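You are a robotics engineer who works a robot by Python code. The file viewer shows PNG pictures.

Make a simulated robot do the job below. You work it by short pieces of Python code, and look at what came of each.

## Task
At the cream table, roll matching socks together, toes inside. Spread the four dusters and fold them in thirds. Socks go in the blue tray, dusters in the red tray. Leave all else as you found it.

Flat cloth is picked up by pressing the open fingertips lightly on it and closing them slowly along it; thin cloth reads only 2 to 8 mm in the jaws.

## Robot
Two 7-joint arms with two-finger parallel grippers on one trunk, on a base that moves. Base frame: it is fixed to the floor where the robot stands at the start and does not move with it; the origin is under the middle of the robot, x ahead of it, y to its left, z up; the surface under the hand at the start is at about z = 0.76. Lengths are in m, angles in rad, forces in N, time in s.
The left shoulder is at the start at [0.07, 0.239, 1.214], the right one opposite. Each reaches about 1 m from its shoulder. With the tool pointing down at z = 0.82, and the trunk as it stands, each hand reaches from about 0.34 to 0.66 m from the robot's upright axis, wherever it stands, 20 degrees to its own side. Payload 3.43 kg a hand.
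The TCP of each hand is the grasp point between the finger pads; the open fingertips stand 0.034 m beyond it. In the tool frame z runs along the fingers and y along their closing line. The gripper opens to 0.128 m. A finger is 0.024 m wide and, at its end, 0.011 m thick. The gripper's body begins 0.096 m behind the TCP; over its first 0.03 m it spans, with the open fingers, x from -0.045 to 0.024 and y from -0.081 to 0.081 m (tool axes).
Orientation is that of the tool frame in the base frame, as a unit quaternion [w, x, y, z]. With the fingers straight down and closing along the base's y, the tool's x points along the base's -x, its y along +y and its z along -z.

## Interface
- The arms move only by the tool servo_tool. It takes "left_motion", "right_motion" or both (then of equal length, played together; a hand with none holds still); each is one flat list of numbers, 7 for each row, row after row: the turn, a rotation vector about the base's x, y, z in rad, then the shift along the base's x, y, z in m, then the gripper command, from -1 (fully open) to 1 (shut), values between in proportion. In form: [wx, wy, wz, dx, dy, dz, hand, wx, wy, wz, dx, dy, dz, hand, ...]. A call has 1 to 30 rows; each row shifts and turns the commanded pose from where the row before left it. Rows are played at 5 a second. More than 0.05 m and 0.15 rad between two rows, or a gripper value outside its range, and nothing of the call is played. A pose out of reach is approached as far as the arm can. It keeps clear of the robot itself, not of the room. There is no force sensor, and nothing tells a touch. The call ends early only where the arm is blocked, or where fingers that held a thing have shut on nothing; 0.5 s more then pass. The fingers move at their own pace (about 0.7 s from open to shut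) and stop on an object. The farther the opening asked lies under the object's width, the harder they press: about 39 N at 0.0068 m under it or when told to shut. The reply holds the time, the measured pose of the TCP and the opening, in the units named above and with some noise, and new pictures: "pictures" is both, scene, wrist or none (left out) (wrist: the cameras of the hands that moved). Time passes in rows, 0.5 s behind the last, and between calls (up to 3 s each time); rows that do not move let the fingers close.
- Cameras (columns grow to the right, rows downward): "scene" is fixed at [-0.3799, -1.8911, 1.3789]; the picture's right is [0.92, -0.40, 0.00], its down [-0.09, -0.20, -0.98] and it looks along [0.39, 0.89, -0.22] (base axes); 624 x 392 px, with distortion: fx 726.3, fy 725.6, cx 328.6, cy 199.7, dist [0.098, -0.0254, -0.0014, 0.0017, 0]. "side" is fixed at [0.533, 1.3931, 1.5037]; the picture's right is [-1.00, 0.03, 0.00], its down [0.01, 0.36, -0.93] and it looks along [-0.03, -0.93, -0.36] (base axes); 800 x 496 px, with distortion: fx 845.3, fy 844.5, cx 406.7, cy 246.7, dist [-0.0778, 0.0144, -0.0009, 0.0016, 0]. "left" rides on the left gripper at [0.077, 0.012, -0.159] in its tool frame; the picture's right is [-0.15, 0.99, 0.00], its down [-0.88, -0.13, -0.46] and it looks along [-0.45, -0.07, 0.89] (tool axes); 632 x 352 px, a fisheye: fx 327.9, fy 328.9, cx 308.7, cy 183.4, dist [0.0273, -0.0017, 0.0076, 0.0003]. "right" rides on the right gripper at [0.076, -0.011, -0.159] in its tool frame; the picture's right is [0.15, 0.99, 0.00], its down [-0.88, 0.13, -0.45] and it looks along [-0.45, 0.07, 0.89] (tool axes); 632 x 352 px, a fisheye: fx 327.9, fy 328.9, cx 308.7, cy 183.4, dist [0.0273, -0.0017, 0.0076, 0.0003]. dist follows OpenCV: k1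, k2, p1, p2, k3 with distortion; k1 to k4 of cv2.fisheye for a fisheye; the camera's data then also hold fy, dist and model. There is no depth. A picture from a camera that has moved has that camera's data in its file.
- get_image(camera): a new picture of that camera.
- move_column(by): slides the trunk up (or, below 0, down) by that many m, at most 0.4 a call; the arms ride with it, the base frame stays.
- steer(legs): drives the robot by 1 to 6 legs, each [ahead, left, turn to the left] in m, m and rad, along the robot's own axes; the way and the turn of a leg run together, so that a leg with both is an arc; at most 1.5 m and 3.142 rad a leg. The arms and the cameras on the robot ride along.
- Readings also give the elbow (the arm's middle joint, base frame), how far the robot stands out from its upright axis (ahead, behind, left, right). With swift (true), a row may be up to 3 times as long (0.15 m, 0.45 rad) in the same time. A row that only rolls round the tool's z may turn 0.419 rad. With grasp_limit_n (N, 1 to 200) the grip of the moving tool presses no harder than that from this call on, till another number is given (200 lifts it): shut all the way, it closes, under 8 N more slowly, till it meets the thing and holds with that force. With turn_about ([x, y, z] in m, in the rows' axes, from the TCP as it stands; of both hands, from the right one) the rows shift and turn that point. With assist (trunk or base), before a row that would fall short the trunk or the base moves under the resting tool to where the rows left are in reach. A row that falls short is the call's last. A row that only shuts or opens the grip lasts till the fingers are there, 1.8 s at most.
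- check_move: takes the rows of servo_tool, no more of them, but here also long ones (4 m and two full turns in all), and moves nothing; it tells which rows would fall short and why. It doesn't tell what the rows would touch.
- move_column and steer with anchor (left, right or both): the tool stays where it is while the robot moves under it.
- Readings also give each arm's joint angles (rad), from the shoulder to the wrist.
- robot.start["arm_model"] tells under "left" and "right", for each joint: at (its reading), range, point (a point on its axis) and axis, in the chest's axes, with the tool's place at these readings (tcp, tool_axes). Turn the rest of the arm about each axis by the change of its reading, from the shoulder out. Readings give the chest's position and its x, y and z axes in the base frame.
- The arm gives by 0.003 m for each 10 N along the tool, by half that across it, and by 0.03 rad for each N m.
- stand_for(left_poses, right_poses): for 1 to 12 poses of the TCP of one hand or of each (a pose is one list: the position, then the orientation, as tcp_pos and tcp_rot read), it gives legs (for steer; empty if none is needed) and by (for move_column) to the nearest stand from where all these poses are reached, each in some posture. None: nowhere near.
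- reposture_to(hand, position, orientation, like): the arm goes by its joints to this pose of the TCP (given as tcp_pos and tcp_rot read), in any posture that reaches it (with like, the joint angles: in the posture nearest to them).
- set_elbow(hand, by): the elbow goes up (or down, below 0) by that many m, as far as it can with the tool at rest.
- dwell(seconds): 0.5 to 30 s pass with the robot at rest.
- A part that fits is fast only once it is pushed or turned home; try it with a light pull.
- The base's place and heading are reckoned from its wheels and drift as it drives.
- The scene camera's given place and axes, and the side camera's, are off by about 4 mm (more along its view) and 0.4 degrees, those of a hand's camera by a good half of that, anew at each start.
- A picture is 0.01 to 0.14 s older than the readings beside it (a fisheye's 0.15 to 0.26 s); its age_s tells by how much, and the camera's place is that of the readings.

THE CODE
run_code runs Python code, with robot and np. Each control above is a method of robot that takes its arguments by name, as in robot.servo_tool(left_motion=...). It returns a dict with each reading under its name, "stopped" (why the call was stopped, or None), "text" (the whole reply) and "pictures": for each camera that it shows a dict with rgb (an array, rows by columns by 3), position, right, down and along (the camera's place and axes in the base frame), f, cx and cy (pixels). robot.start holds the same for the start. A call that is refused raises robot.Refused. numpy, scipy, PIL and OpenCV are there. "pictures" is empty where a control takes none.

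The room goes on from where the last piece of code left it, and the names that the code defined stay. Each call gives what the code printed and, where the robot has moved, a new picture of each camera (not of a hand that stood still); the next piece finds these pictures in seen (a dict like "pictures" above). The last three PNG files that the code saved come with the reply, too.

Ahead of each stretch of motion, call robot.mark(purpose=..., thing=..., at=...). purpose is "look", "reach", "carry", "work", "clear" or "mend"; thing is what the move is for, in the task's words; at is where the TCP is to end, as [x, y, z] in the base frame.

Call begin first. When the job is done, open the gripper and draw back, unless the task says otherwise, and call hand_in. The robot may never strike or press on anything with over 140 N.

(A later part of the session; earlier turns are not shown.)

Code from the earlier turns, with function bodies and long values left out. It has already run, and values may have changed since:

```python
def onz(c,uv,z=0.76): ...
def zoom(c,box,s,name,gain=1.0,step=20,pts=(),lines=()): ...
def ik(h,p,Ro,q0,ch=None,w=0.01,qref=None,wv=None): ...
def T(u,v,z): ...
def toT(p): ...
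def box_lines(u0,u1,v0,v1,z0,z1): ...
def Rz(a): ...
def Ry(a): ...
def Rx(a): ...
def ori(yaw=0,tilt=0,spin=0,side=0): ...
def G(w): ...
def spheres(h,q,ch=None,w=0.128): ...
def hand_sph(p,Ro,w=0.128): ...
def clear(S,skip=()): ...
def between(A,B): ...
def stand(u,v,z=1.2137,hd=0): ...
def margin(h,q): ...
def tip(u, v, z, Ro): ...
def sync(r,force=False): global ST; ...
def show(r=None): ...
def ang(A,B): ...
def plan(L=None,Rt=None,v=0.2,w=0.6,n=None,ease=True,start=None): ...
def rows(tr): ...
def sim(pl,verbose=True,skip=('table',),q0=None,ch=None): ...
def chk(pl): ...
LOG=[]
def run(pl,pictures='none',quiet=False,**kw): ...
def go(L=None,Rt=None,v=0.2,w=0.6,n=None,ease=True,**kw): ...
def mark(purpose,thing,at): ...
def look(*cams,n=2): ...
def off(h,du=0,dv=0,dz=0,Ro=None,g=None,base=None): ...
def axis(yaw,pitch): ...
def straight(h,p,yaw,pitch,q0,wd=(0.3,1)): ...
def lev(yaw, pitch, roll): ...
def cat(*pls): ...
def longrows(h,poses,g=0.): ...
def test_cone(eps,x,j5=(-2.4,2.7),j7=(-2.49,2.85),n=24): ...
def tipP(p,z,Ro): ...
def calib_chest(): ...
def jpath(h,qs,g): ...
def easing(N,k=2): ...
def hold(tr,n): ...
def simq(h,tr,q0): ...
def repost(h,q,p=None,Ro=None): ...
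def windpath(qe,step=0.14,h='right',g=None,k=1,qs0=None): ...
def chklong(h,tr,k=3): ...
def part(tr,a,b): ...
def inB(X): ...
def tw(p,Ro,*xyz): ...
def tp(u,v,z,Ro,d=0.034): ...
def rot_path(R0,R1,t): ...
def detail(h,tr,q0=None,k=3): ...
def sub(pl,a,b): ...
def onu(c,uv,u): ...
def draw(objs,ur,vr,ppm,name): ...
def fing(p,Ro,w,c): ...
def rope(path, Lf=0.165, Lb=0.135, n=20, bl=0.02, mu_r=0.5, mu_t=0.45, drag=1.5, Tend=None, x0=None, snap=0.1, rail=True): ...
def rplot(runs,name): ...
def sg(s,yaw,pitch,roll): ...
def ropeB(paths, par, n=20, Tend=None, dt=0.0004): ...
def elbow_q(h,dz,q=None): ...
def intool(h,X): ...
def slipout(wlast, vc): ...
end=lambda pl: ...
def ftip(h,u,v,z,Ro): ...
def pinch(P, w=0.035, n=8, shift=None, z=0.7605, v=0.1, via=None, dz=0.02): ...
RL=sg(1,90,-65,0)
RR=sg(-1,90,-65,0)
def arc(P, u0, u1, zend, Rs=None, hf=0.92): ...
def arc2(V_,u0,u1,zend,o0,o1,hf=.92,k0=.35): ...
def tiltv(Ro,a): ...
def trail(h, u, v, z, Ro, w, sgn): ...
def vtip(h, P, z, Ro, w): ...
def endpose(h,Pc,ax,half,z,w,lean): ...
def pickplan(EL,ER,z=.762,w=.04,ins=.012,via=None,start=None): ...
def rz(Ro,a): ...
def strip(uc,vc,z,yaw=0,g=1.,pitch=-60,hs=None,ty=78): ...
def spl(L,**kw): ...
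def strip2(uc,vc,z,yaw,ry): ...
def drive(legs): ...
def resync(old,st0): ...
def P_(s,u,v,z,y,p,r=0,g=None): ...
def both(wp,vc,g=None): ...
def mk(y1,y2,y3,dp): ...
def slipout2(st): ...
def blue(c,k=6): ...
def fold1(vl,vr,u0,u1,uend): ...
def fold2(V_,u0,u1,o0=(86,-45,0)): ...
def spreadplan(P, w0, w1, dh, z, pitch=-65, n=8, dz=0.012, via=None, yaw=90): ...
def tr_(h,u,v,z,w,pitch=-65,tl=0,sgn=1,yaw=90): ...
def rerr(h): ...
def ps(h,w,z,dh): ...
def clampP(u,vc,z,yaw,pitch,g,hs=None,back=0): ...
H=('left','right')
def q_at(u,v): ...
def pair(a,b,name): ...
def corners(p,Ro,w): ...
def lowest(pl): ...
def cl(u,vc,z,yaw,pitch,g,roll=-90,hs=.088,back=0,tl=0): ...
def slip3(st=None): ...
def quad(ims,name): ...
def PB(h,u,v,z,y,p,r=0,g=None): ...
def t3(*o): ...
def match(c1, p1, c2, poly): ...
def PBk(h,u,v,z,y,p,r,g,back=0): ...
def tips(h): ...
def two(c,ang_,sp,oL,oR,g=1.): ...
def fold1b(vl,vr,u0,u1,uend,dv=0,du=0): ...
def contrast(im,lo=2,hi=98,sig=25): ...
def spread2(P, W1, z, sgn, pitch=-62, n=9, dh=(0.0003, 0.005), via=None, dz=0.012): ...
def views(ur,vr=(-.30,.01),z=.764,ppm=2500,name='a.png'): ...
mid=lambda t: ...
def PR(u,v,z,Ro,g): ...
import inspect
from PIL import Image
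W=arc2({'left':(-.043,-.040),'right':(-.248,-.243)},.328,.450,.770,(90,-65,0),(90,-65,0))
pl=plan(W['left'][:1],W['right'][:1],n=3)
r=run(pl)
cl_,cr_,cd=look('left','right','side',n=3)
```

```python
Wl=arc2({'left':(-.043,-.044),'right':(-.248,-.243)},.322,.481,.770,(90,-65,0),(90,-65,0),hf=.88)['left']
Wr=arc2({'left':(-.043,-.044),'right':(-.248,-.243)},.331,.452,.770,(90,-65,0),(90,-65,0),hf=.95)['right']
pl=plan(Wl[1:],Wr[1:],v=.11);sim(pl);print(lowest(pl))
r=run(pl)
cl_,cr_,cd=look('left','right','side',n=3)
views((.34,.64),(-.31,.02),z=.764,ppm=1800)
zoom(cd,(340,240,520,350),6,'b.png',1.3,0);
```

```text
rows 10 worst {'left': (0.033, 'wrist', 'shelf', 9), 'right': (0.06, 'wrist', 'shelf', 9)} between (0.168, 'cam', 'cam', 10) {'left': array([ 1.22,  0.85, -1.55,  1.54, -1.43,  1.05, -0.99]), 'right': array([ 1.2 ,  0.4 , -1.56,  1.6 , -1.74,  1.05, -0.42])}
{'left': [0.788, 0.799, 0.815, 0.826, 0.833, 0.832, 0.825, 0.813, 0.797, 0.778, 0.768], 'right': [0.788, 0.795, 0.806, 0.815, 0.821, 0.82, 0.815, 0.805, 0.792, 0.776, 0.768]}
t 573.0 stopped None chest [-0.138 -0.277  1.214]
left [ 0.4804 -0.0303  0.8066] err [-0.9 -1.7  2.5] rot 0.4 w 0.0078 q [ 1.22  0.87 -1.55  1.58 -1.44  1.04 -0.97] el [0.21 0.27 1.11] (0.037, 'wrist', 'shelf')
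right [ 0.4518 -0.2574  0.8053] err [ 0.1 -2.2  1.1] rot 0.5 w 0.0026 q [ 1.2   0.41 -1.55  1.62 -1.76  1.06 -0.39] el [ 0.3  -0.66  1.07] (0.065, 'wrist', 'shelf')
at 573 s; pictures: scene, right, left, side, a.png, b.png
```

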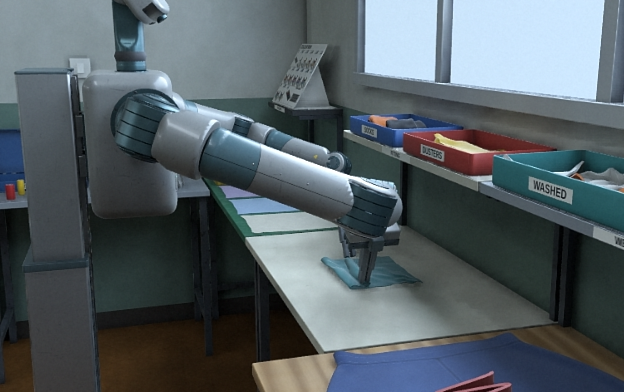

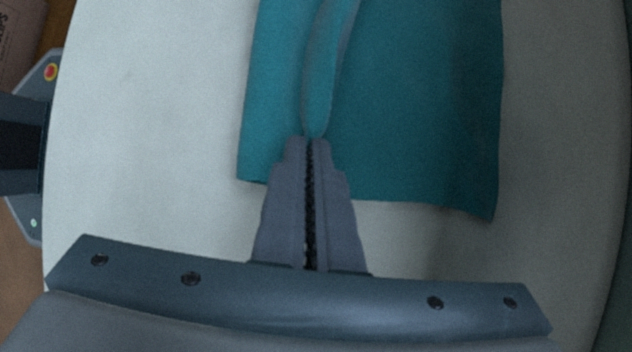

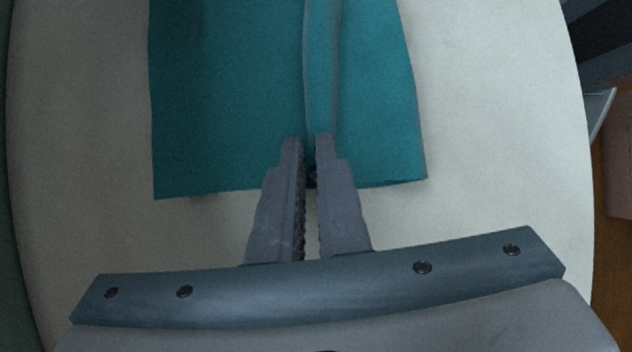

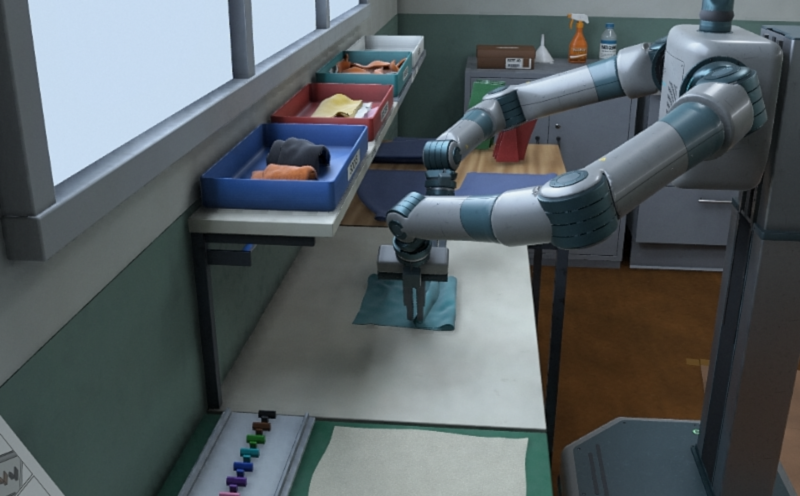

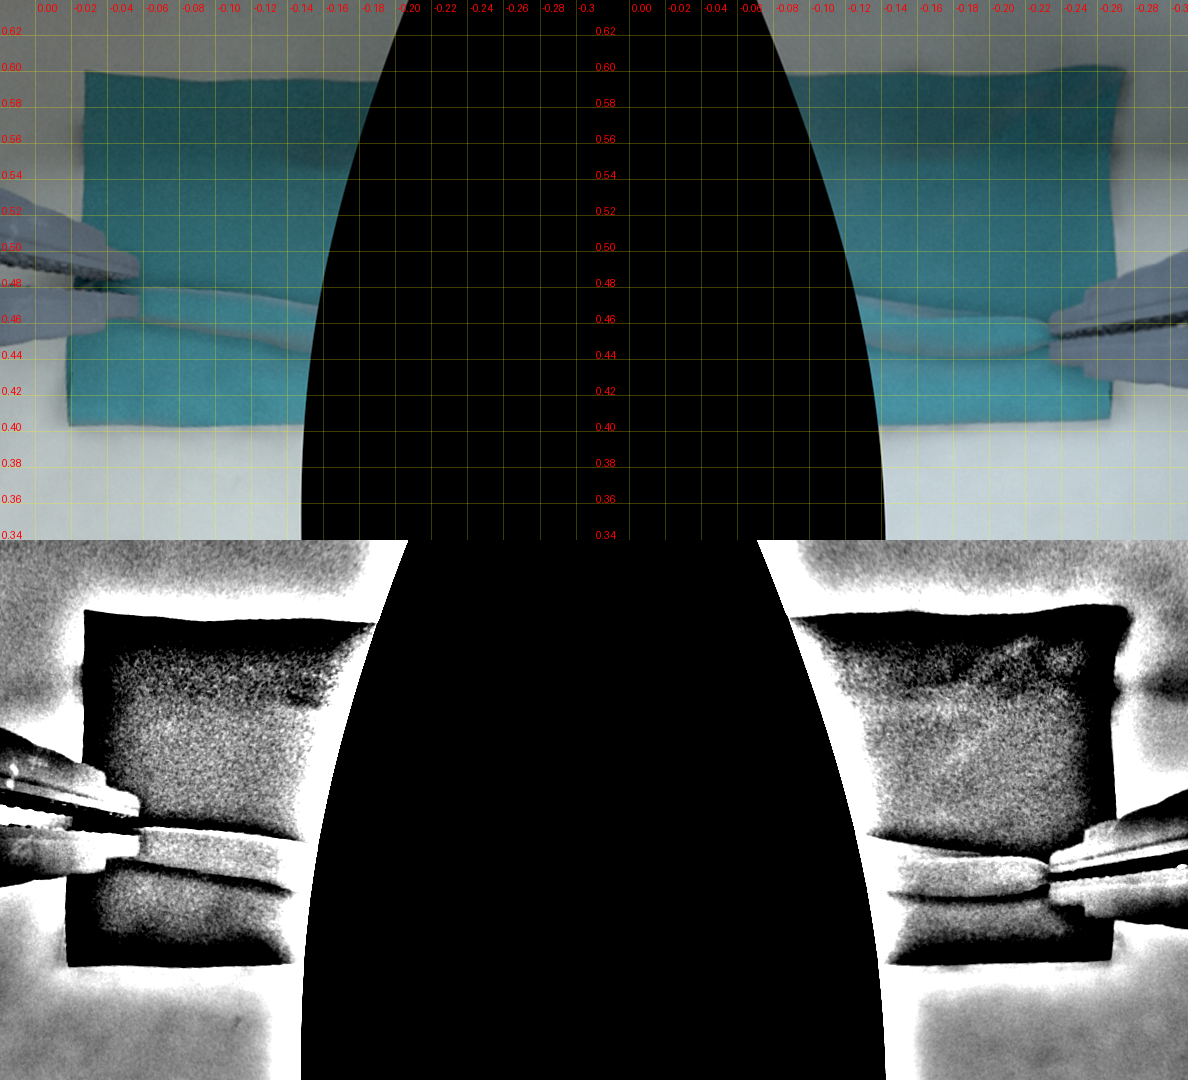

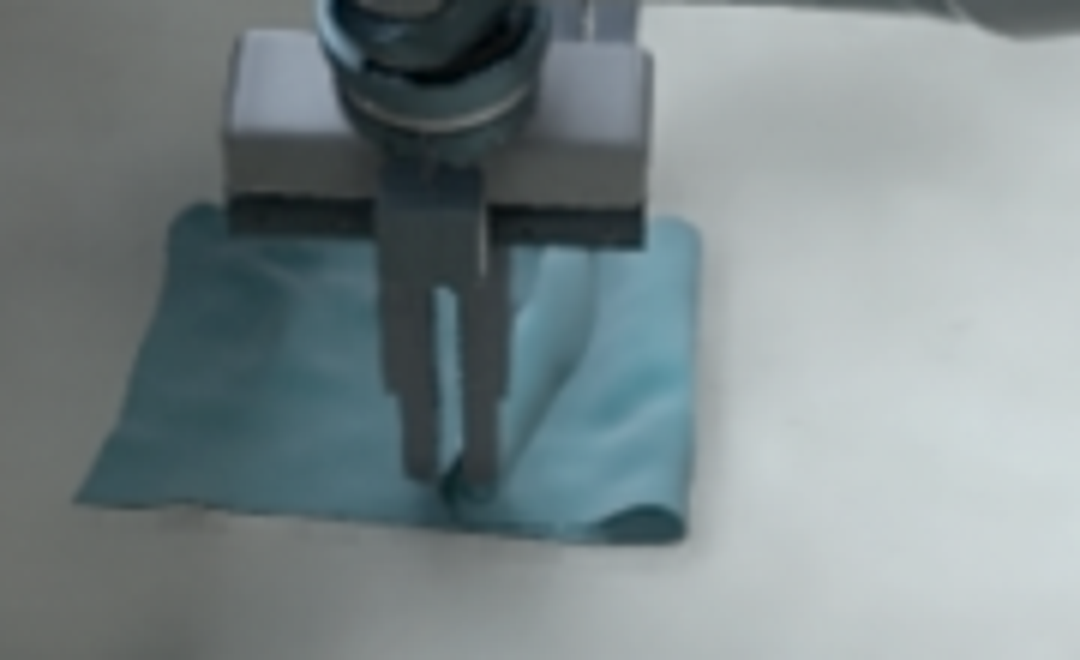

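```python
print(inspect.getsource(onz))
for n_,px,z in(('far-left now',(352.5,323.5),.7615),('fold now',(454,327.5),.767),('far-left before',(348,323),.7615),('near-left before',(514,333),.7615),('far-left after pinch',(351,323),.7615)):
    print(n_,toT(onz(cd,*px,z)).round(4))
zoom(cd,(340,290,470,340),9,'b.png',1.3,10);
pair(zoom(cl_,(130,0,450,240),2.4,None,1.6,0),zoom(cr_,(210,0,530,240),2.4,None,1.6,0),'a.png')
```

```text
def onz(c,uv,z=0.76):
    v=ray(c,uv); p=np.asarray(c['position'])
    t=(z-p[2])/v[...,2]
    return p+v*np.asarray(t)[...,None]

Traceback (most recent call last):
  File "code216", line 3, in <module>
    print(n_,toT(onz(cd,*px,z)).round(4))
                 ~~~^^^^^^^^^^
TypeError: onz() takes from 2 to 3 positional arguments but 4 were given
at 573 s; pictures: none, as the robot has not moved
```

```python
for n_,px,z in(('far-left now',(352.5,323.5),.7615),('fold now',(454,327.5),.767),('far-left before',(348,323),.7615),('near-left before',(514,333),.7615),('far-left after pinch',(351,323),.7615)):
    print(n_,toT(onz(cd,np.array(px,float),z)).round(4))
zoom(cd,(340,290,470,340),9,'b.png',1.3,10);
pair(zoom(cl_,(130,0,450,240),2.4,None,1.6,0),zoom(cr_,(210,0,530,240),2.4,None,1.6,0),'a.png')
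```

```text
far-left now [ 0.6013 -0.0323  0.7615]
fold now [ 0.4009 -0.023   0.767 ]
far-left before [ 0.6105 -0.0337  0.7615]
near-left before [ 0.285  -0.0211  0.7615]
far-left after pinch [ 0.6046 -0.0342  0.7615]
at 573 s; pictures: b.png, a.png
```

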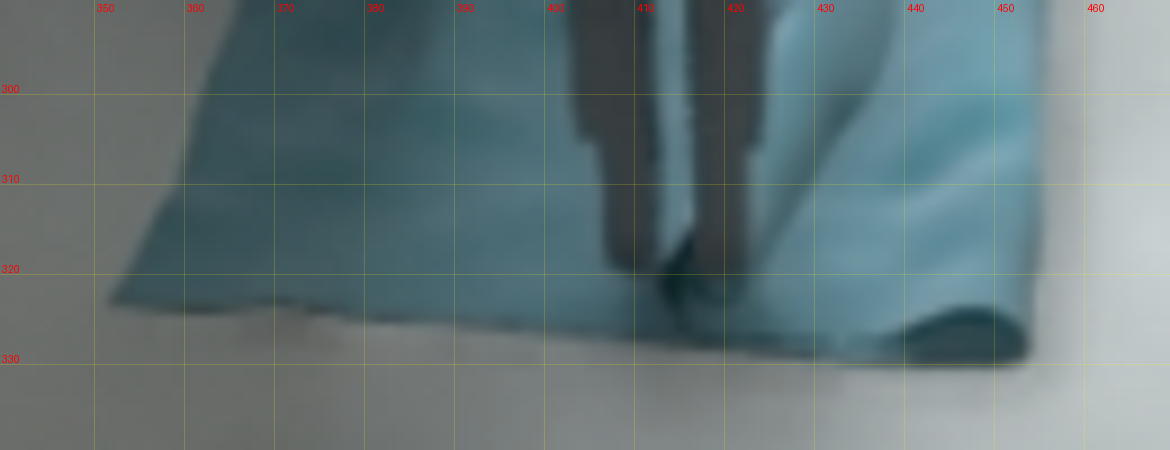

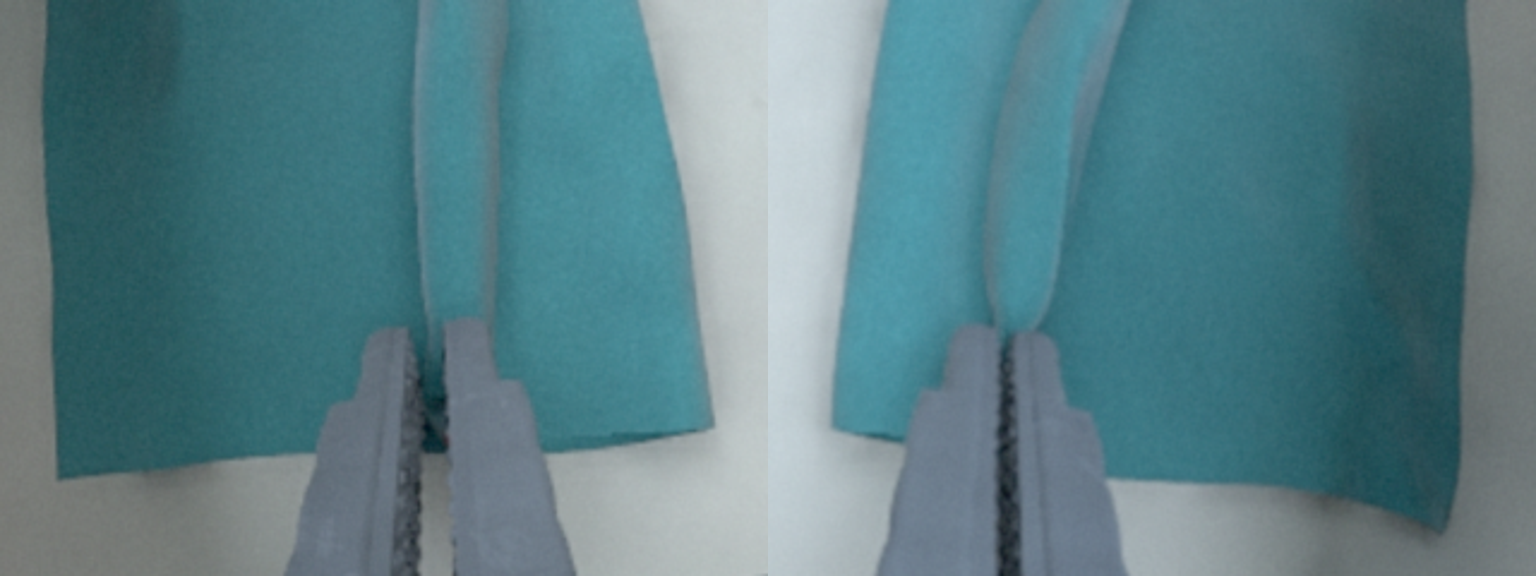

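```python
s1=plan([off('left',du=-.009,dz=.002)],[off('right',du=-.002,dz=.001)],n=2,ease=False)
e=end(s1)
s2=plan(*[[off(h,dz=.002,g=G(.02 if h=='left' else .018),base=e[h])] for h in H],n=3,start=e)
e=end(s2)
P={'left':(.434,-.046),'right':(.414,-.243)}
a,b,c=spread2(P,{'left':.064,'right':.069},.7608,-1,pitch=-62,via={h:[off(h,dz=.014,du=-.003,g=G(.021),base=e[h])] for h in H},dz=.024)
a=plan(*[[off(h,dz=.014,du=-.003,g=G(.021),base=e[h]),(a[h][0][-1],a[h][1][-1],a[h][2][-1])] for h in H],v=.1,start=e)
pl=cat(s1,s2,a);sim(pl);print(lowest(pl))
r=run(pl)
cl_,cr_,cd=look('left','right','side',n=3)
views((.36,.56),(-.30,.01),z=.768,ppm=2000)
zoom(cd,(340,240,520,350),6,'b.png',1.3,0);
```

```text
rows 9 worst {'left': (0.038, 'wrist', 'shelf', 1), 'right': (0.059, 'wrist', 'shelf', 6)} between (0.168, 'cam', 'cam', 1) {'left': array([ 1.19,  0.97, -1.54,  1.74, -1.45,  0.99, -0.93]), 'right': array([ 1.18,  0.47, -1.54,  1.77, -1.82,  1.02, -0.31])}
{'left': [0.768, 0.769, 0.77, 0.771, 0.772, 0.772, 0.783, 0.786, 0.785, 0.783], 'right': [0.768, 0.769, 0.769, 0.77, 0.771, 0.771, 0.782, 0.785, 0.784, 0.783]}
t 575.3 stopped None chest [-0.138 -0.277  1.214]
left [ 0.4337 -0.0302  0.821 ] err [-0.9 -1.2  2.1] rot 0.5 w 0.0 q [ 1.19  0.98 -1.53  1.76 -1.47  0.98 -0.9 ] el [0.18 0.3  1.12] (0.084, 'wrist', 'shelf')
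right [ 0.4139 -0.2594  0.8199] err [-0.1 -2.6  0.9] rot 0.3 w 0.0023 q [ 1.2   0.48 -1.56  1.79 -1.83  1.01 -0.28] el [ 0.29 -0.69  1.07] (0.101, 'wrist', 'shelf')
at 575 s; pictures: scene, right, left, side, a.png, b.png
```

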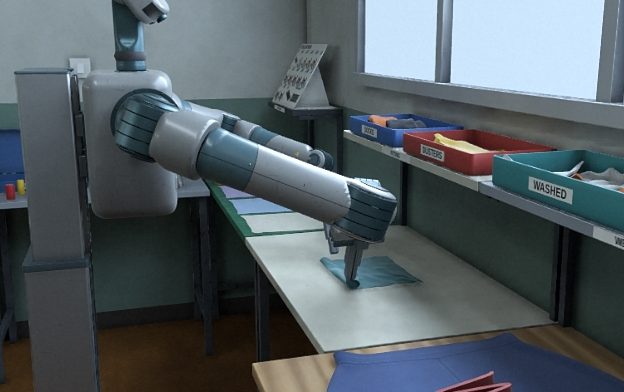

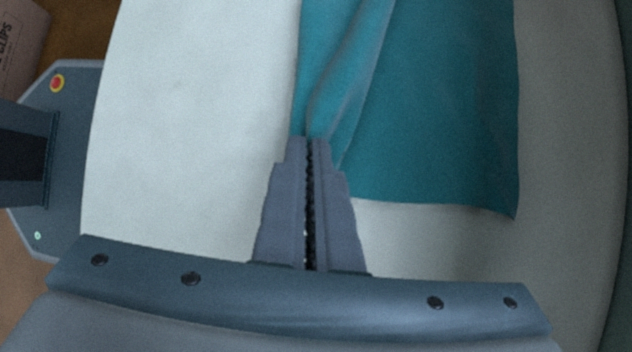

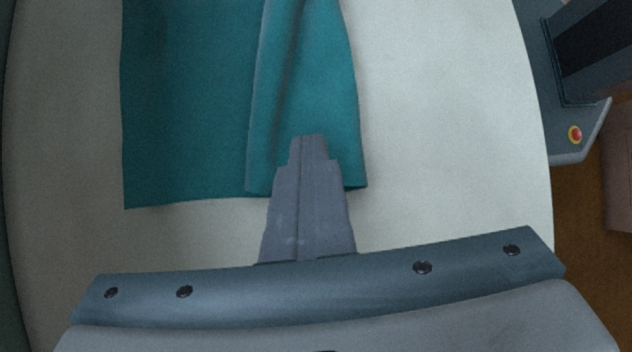

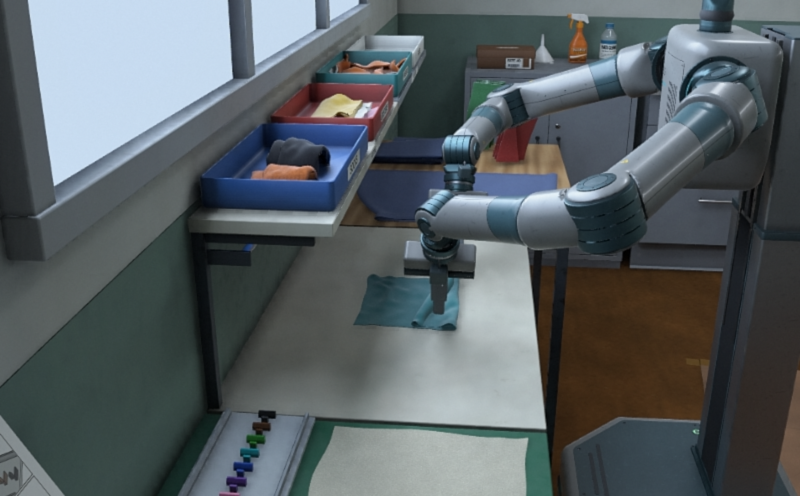

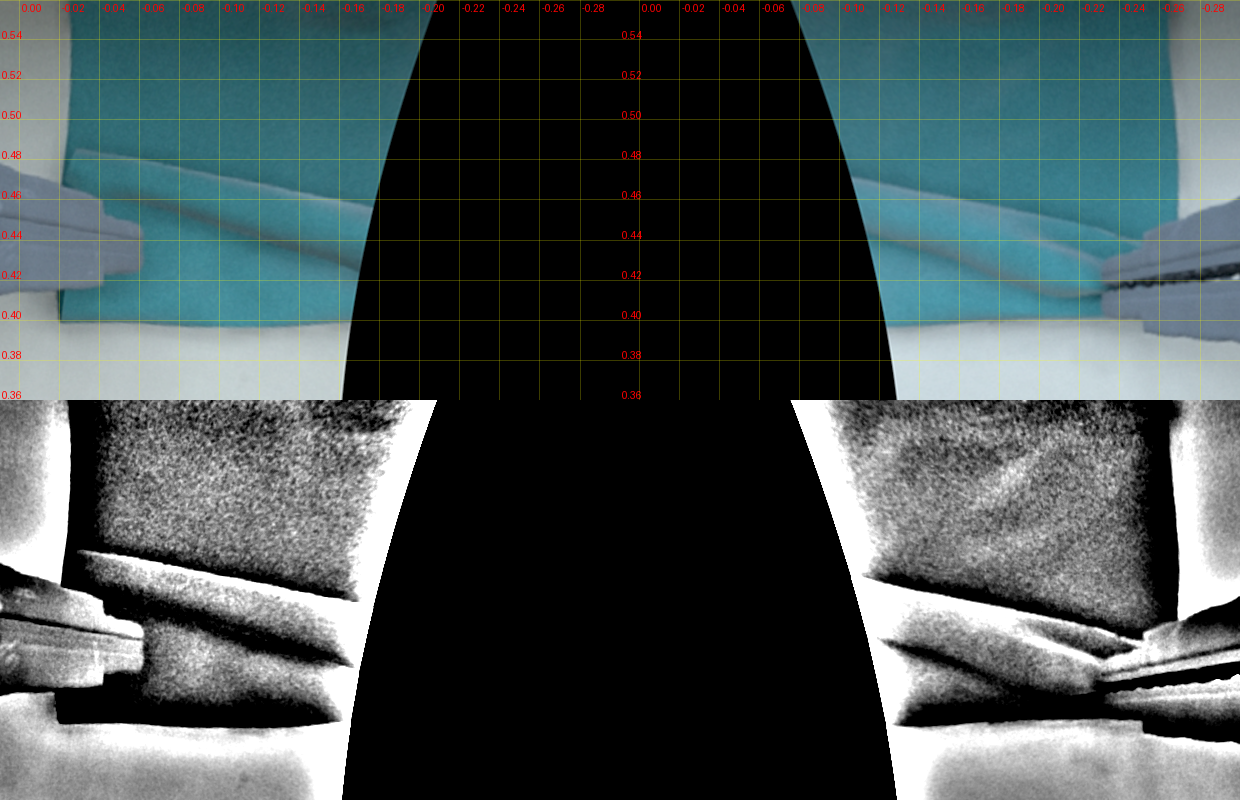

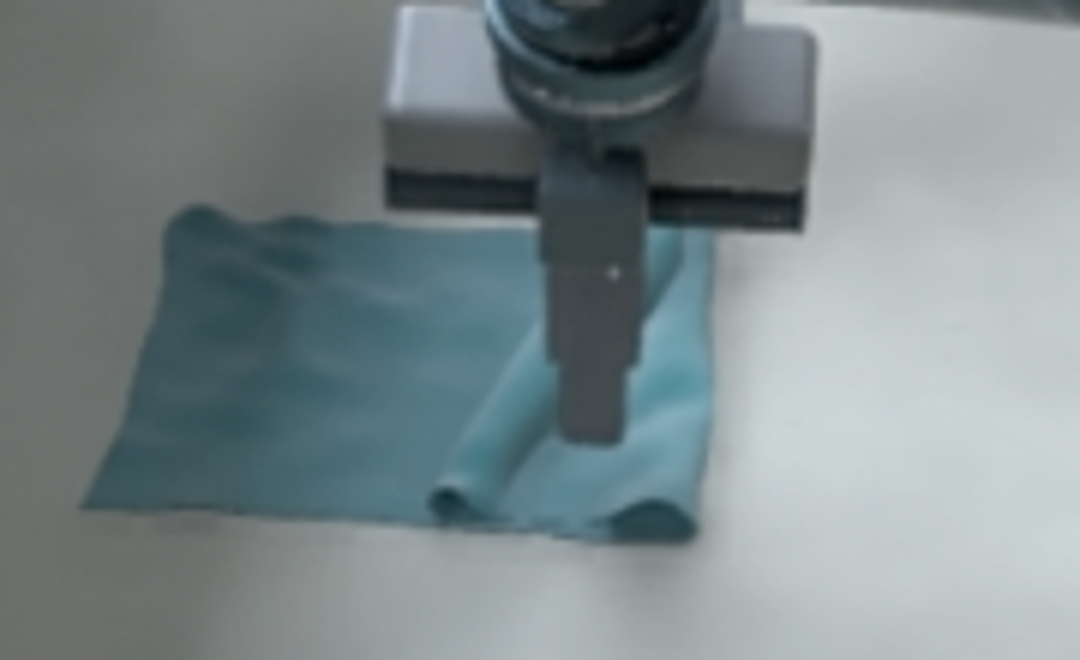

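```python
cs=look('scene',n=4)[0]
pair(zoom(cr_,(250,40,420,220),4,None,1.6,0),zoom(cs,(315,245,405,305),8,None,1.5,0),'a.png')
print(LOG[-1])
```

```text
clock: 575.3
left_tcp_pos: [0.4263, -0.0851, 0.821]
left_tcp_rot: [-0.175, -0.641, 0.728, -0.171]
left_gripper_width: 0.0
left_joint angles: [1.189, 0.979, -1.531, 1.765, -1.466, 0.983, -0.904]
left_elbow: [0.214, 0.272, 1.117]
right_tcp_pos: [0.3776, -0.3099, 0.8199]
right_tcp_rot: [-0.15, 0.728, 0.642, 0.188]
right_gripper_width: 0.0023
right_joint angles: [1.196, 0.476, -1.557, 1.792, -1.827, 1.014, -0.283]
right_elbow: [0.203, -0.719, 1.07]
left joints allow a turn about the tool's z of: [2.094, -4.189]
right joints allow a turn about the tool's z of: [4.014, -2.793]
trunk travel left (down, up): [-0.694, 0.246]
robot x, y, heading: [-0.1795, -0.2575, -0.127]
stands out: [0.64, 0.3, 0.65, 0.47]
chest position: [-0.1722, -0.2573, 1.2141]
chest axes: [[0.9912, -0.1323, -0.0042], [0.1323, 0.9912, -0.0009], [0.0043, 0.0004, 1.0]]
at 575 s; pictures: a.png
```

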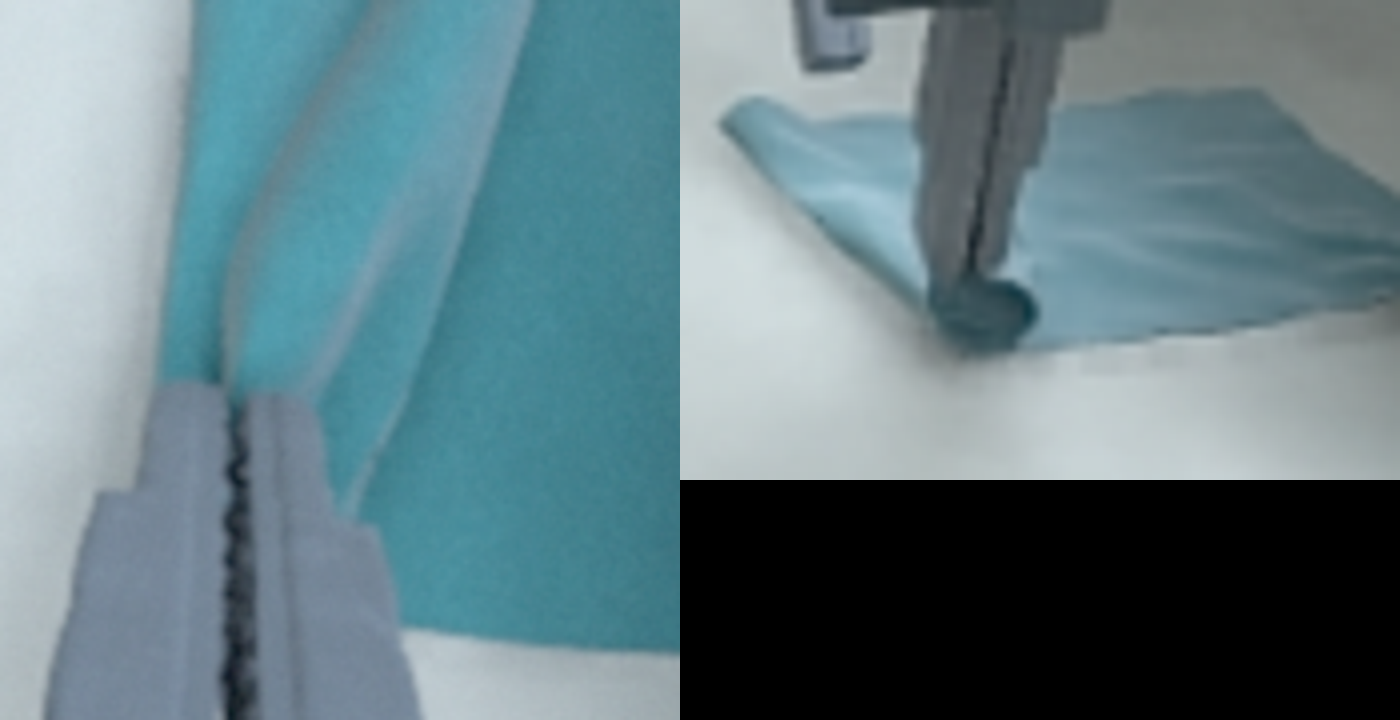

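```python
Ro=RL
a=plan([(ftip('left',.452,-.045,.789,Ro),Ro,G(.03)),(ftip('left',.47,-.045,.782,Ro),Ro,G(.038))],[off('right',du=.004,dz=.001,g=1.),(ftip('right',.426,-.243,.783,RR),RR,1.)],v=.08)
b=plan([(ftip('left',.47,-.045,.7642,Ro),Ro,G(.038))],[(ftip('right',.44,-.243,.776,RR),RR,1.)],n=3,start=end(a))
c=plan([(ftip('left',.47,-.045,.7642,Ro),Ro,1.)],[(ftip('right',.44,-.243,.776,RR),RR,1.)],n=5,ease=False,start=end(b))
c={h:hold(t,8) for h,t in c.items()}
pl=cat(a,b,c);sim(pl);print(lowest(pl));print(pl['right'][2].round(2))
```

```text
rows 14 worst {'left': (0.039, 'wrist', 'shelf', 4), 'right': (0.07, 'wrist', 'shelf', 7)} between (0.168, 'cam', 'cam', 6) {'left': array([ 1.2 ,  0.87, -1.54,  1.58, -1.45,  1.04, -0.97]), 'right': array([ 1.21,  0.41, -1.56,  1.65, -1.76,  1.05, -0.37])}
{'left': [0.783, 0.785, 0.787, 0.784, 0.78, 0.776, 0.767, 0.762, 0.762, 0.762, 0.762, 0.762, 0.762, 0.762, 0.762], 'right': [0.783, 0.784, 0.784, 0.783, 0.781, 0.78, 0.776, 0.774, 0.774, 0.774, 0.774, 0.774, 0.774, 0.774, 0.774]}
[0.97 0.98 1.   1.   1.   1.   1.   1.   1.   1.   1.   1.   1.   1.
 1.  ]
at 575 s; pictures: none, as the robot has not moved
```

```python
mark('mend','teal duster',pl['left'][0][-1])
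r=run(pl)
cl_,cr_,cd=look('left','right','side',n=3)
views((.36,.62),(-.30,.01),z=.766,ppm=1900)
zoom(cd,(340,260,480,345),7,'b.png',1.3,0);
```

```text
t 579.6 stopped None chest [-0.138 -0.277  1.214]
left [ 0.4697 -0.0306  0.8008] err [-0.6 -0.9  2.5] rot 0.3 w 0.0026 q [ 1.22  0.88 -1.56  1.61 -1.45  1.03 -0.95] el [0.21 0.27 1.11] (0.049, 'wrist', 'shelf')
right [ 0.4395 -0.2576  0.8112] err [-0.2 -2.5  1. ] rot 0.4 w 0.0023 q [ 1.21  0.42 -1.56  1.68 -1.77  1.05 -0.35] el [ 0.3  -0.67  1.07] (0.074, 'wrist', 'shelf')
at 580 s; pictures: scene, right, left, side, a.png, b.png
```

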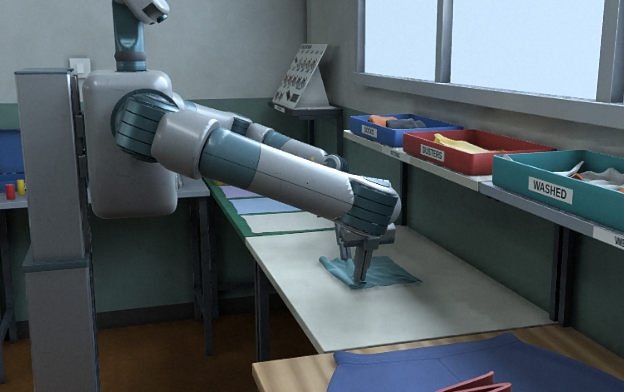

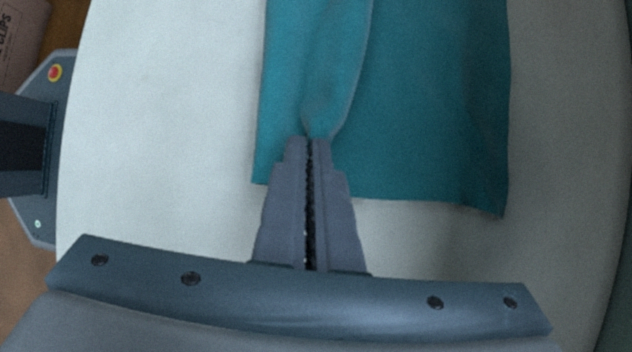

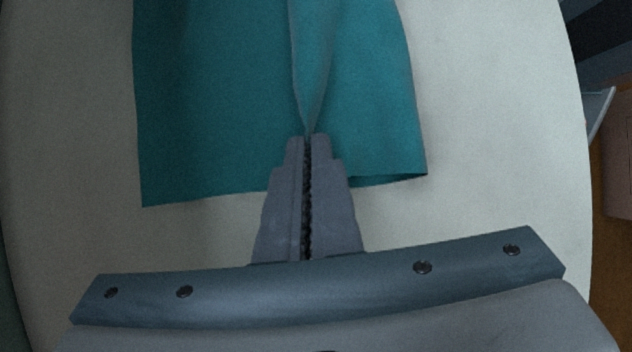

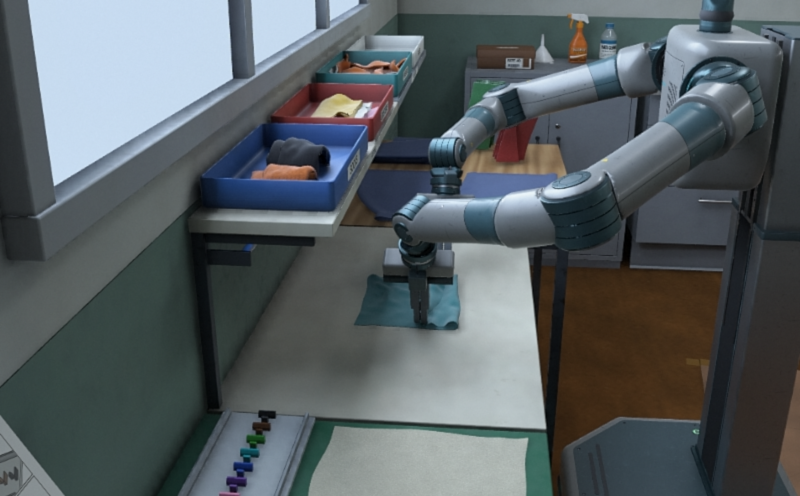

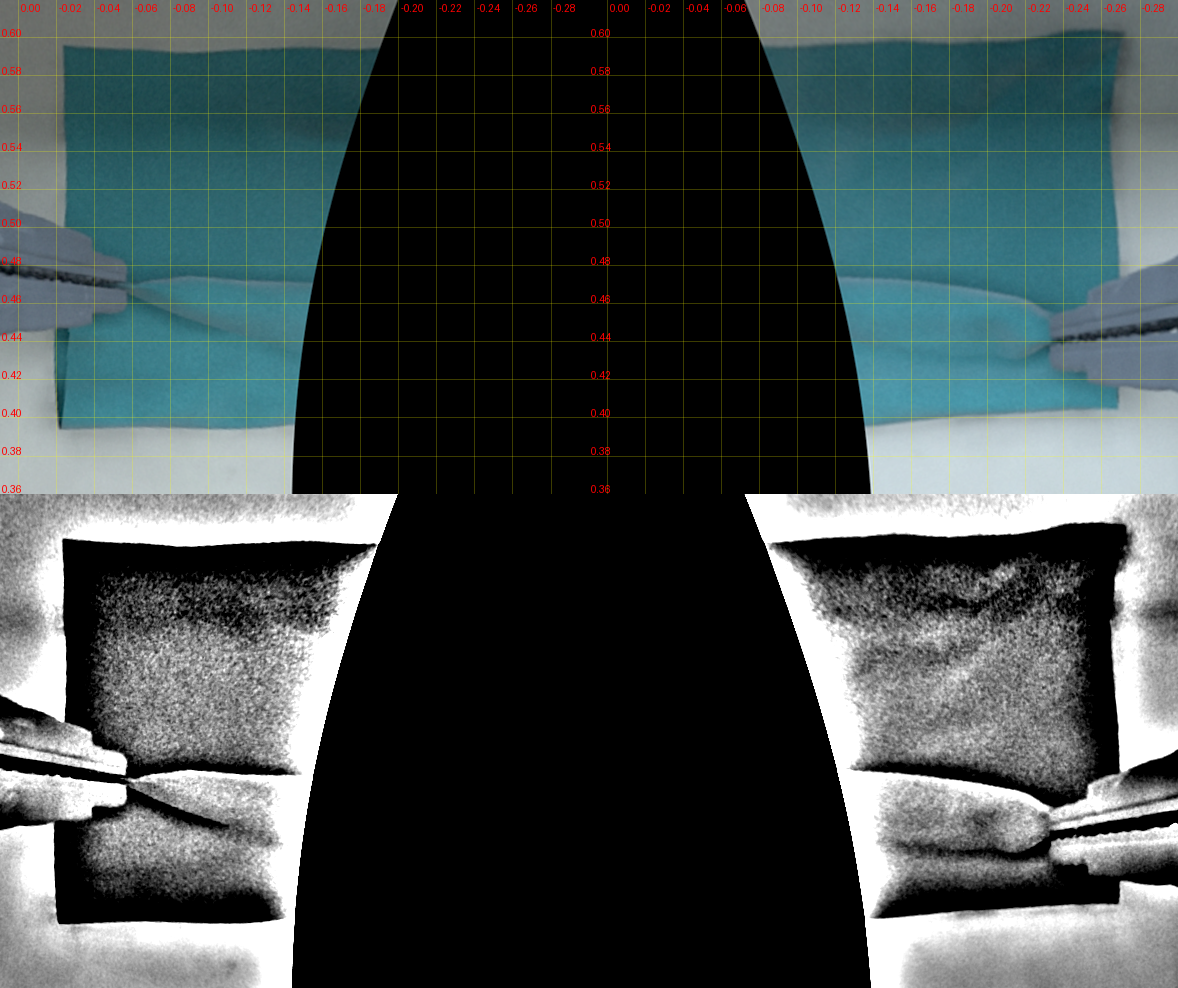

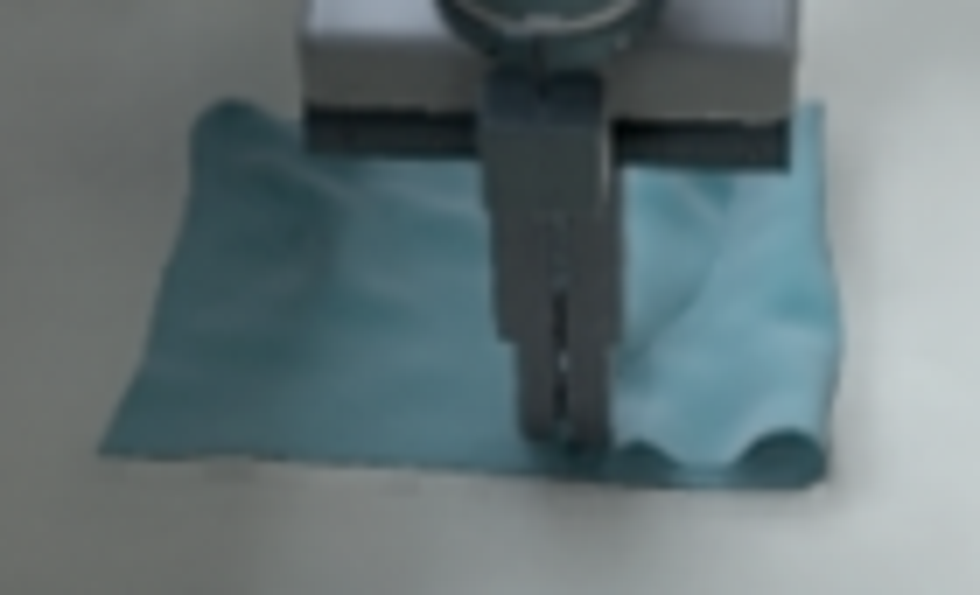

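```python
L=[(.448,.802),(.408,.834),(.440,.812),(.459,.772)];Rr=[(.424,.798),(.394,.818),(.419,.803),(.435,.772)]
pl=plan([(ftip('left',u,-.044,z,RL),RL,1.) for u,z in L],[(ftip('right',u,-.245,z,RR),RR,1.) for u,z in Rr],v=.09);sim(pl)
mark('work','teal duster',pl['left'][0][-1])
r=run(pl)
cl_,cr_,cd=look('left','right','side',n=3)
views((.36,.62),(-.30,.01),z=.766,ppm=1900)
zoom(cd,(340,260,480,345),7,'b.png',1.3,0);
```

```text
rows 11 worst {'left': (0.046, 'wrist', 'shelf', 1), 'right': (0.071, 'wrist', 'shelf', 1)} between (0.168, 'cam', 'cam', 1) {'left': array([ 1.22,  0.9 , -1.56,  1.63, -1.45,  1.03, -0.94]), 'right': array([ 1.2 ,  0.42, -1.56,  1.66, -1.77,  1.05, -0.36])}
t 582.3 stopped None chest [-0.138 -0.277  1.214]
left [ 0.4583 -0.0298  0.8085] err [-1.  -1.2  2.4] rot 0.3 w 0.0023 q [ 1.22  0.91 -1.57  1.66 -1.46  1.03 -0.92] el [0.2  0.28 1.12] (0.057, 'wrist', 'shelf')
right [ 0.4345 -0.2597  0.8076] err [-0.2 -2.5  1.4] rot 0.3 w 0.0023 q [ 1.21  0.43 -1.57  1.69 -1.78  1.04 -0.34] el [ 0.3  -0.67  1.07] (0.08, 'wrist', 'shelf')
at 582 s; pictures: scene, right, left, side, a.png, b.png
```

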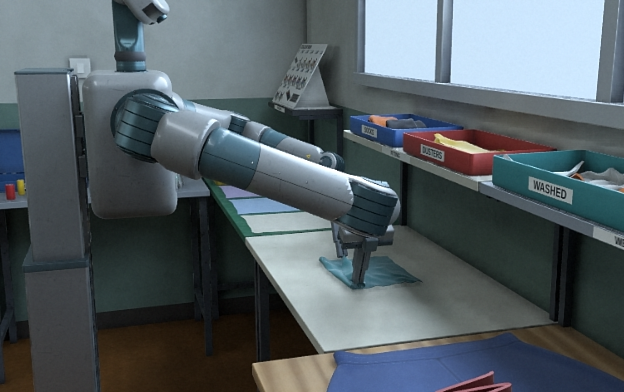

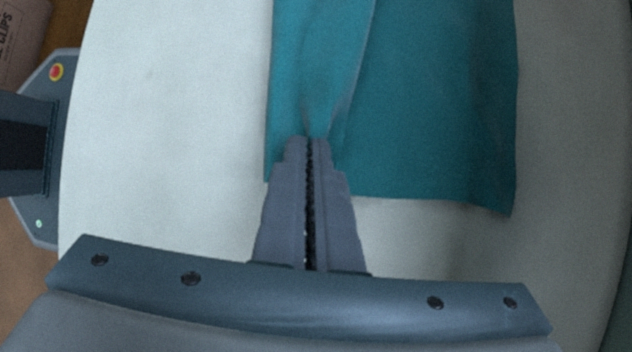

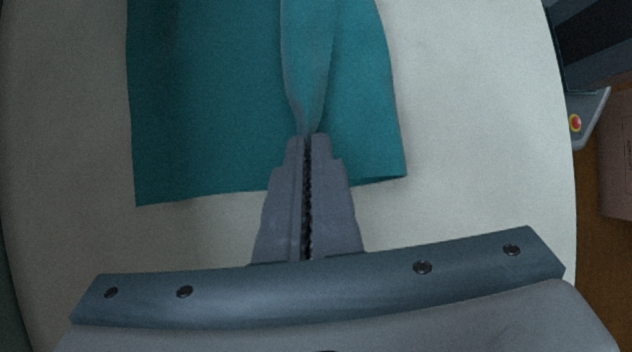

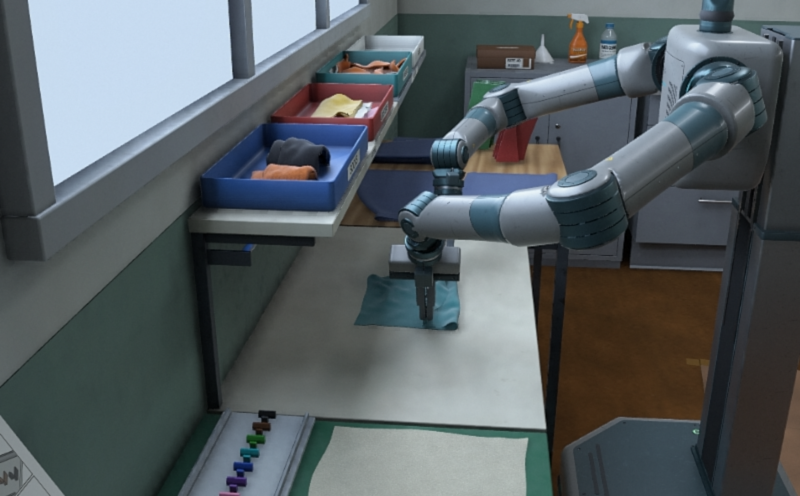

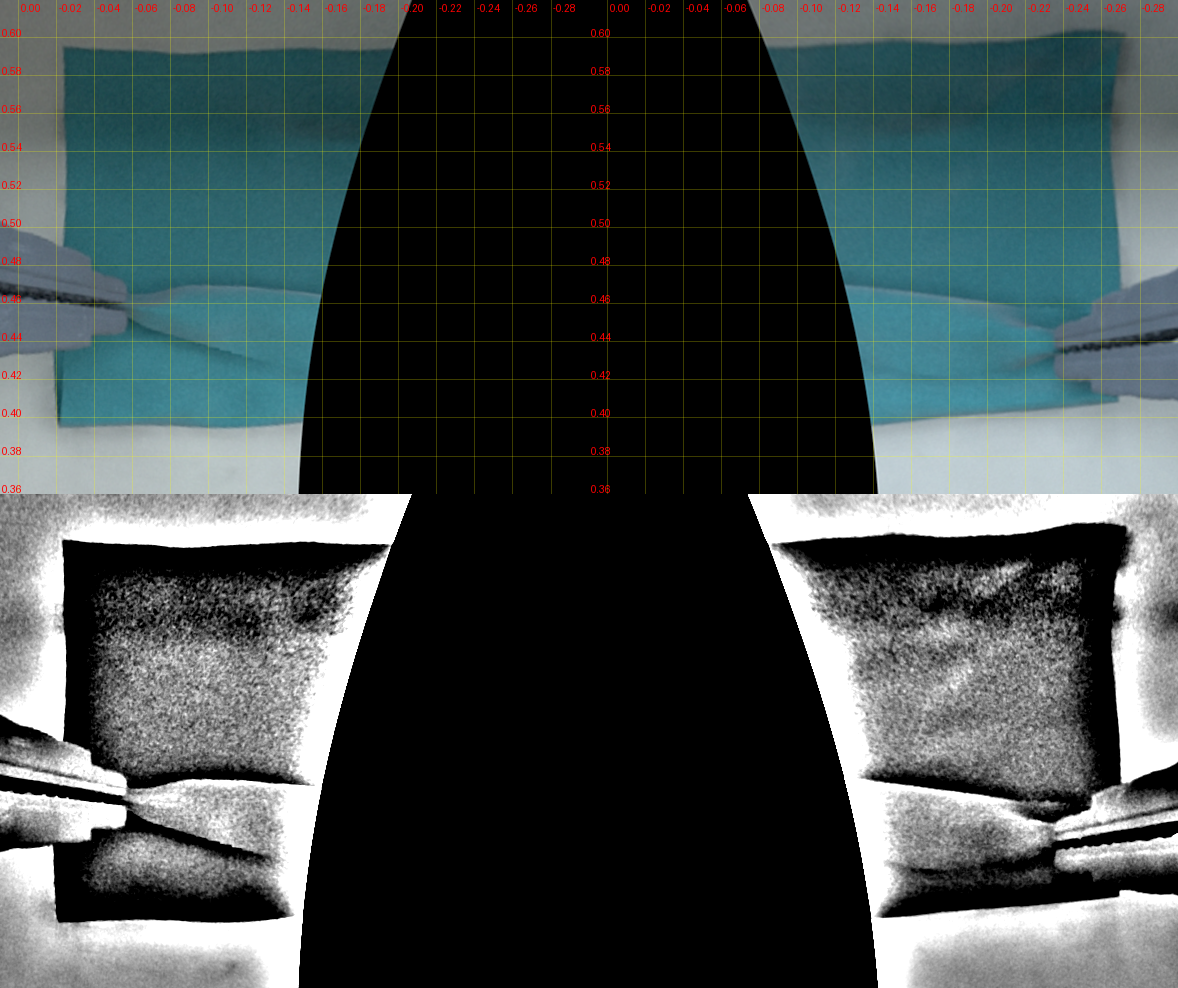

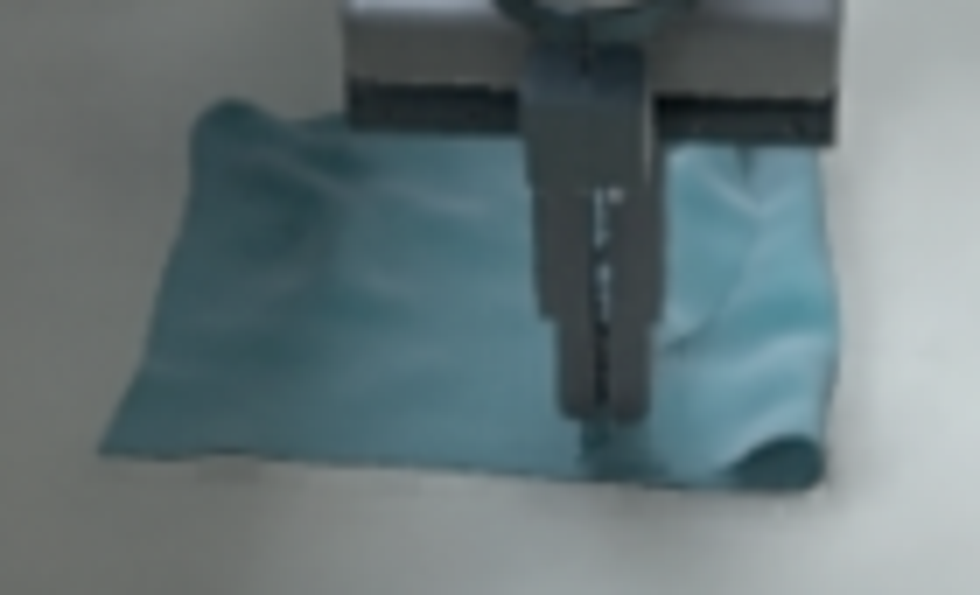

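```python
s1=plan([(ftip('left',.464,-.0425,.779,RL),RL,1.),(ftip('left',.466,-.042,.773,RL),RL,1.)],[(ftip('right',.452,-.247,.782,RR),RR,1.),(ftip('right',.466,-.2485,.773,RR),RR,1.)],n=4)
e=end(s1)
s2=plan(*[[off(h,dz=.001,g=G(.026),base=e[h])] for h in H],n=2,ease=False,start=e);s2={h:hold(t,5) for h,t in s2.items()}
e=end(s2)
s3=plan(*[[off(h,dz=.018,du=-.004,base=e[h])] for h in H],n=3,start=e)
pl=cat(s1,s2,s3);sim(pl)
r=run(pl)
cl_,cr_,cd=look('left','right','side',n=3)
views((.36,.62),(-.30,.01),z=.768,ppm=1900)
zoom(cd,(340,260,480,345),7,'b.png',1.3,0);
```

```text
rows 11 worst {'left': (0.044, 'wrist', 'shelf', 10), 'right': (0.044, 'wrist', 'shelf', 11)} between (0.171, 'cam', 'cam', 1) {'left': array([ 1.25,  0.9 , -1.56,  1.64, -1.44,  1.06, -0.93]), 'right': array([ 1.24,  0.41, -1.54,  1.6 , -1.7 ,  1.07, -0.43])}
t 590.1 stopped None chest [-0.138 -0.277  1.213]
left [ 0.4617 -0.0281  0.8286] err [-0.6 -1.4  2.5] rot 0.4 w 0.0265 q [ 1.25  0.92 -1.55  1.67 -1.44  1.06 -0.91] el [0.2  0.28 1.12] (0.047, 'wrist', 'shelf')
right [ 0.4622 -0.2632  0.8267] err [ 0.5 -2.5  0.5] rot 0.3 w 0.0263 q [ 1.24  0.42 -1.54  1.62 -1.71  1.08 -0.42] el [ 0.31 -0.66  1.08] (0.047, 'wrist', 'shelf')
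at 590 s; pictures: scene, right, left, side, a.png, b.png
```

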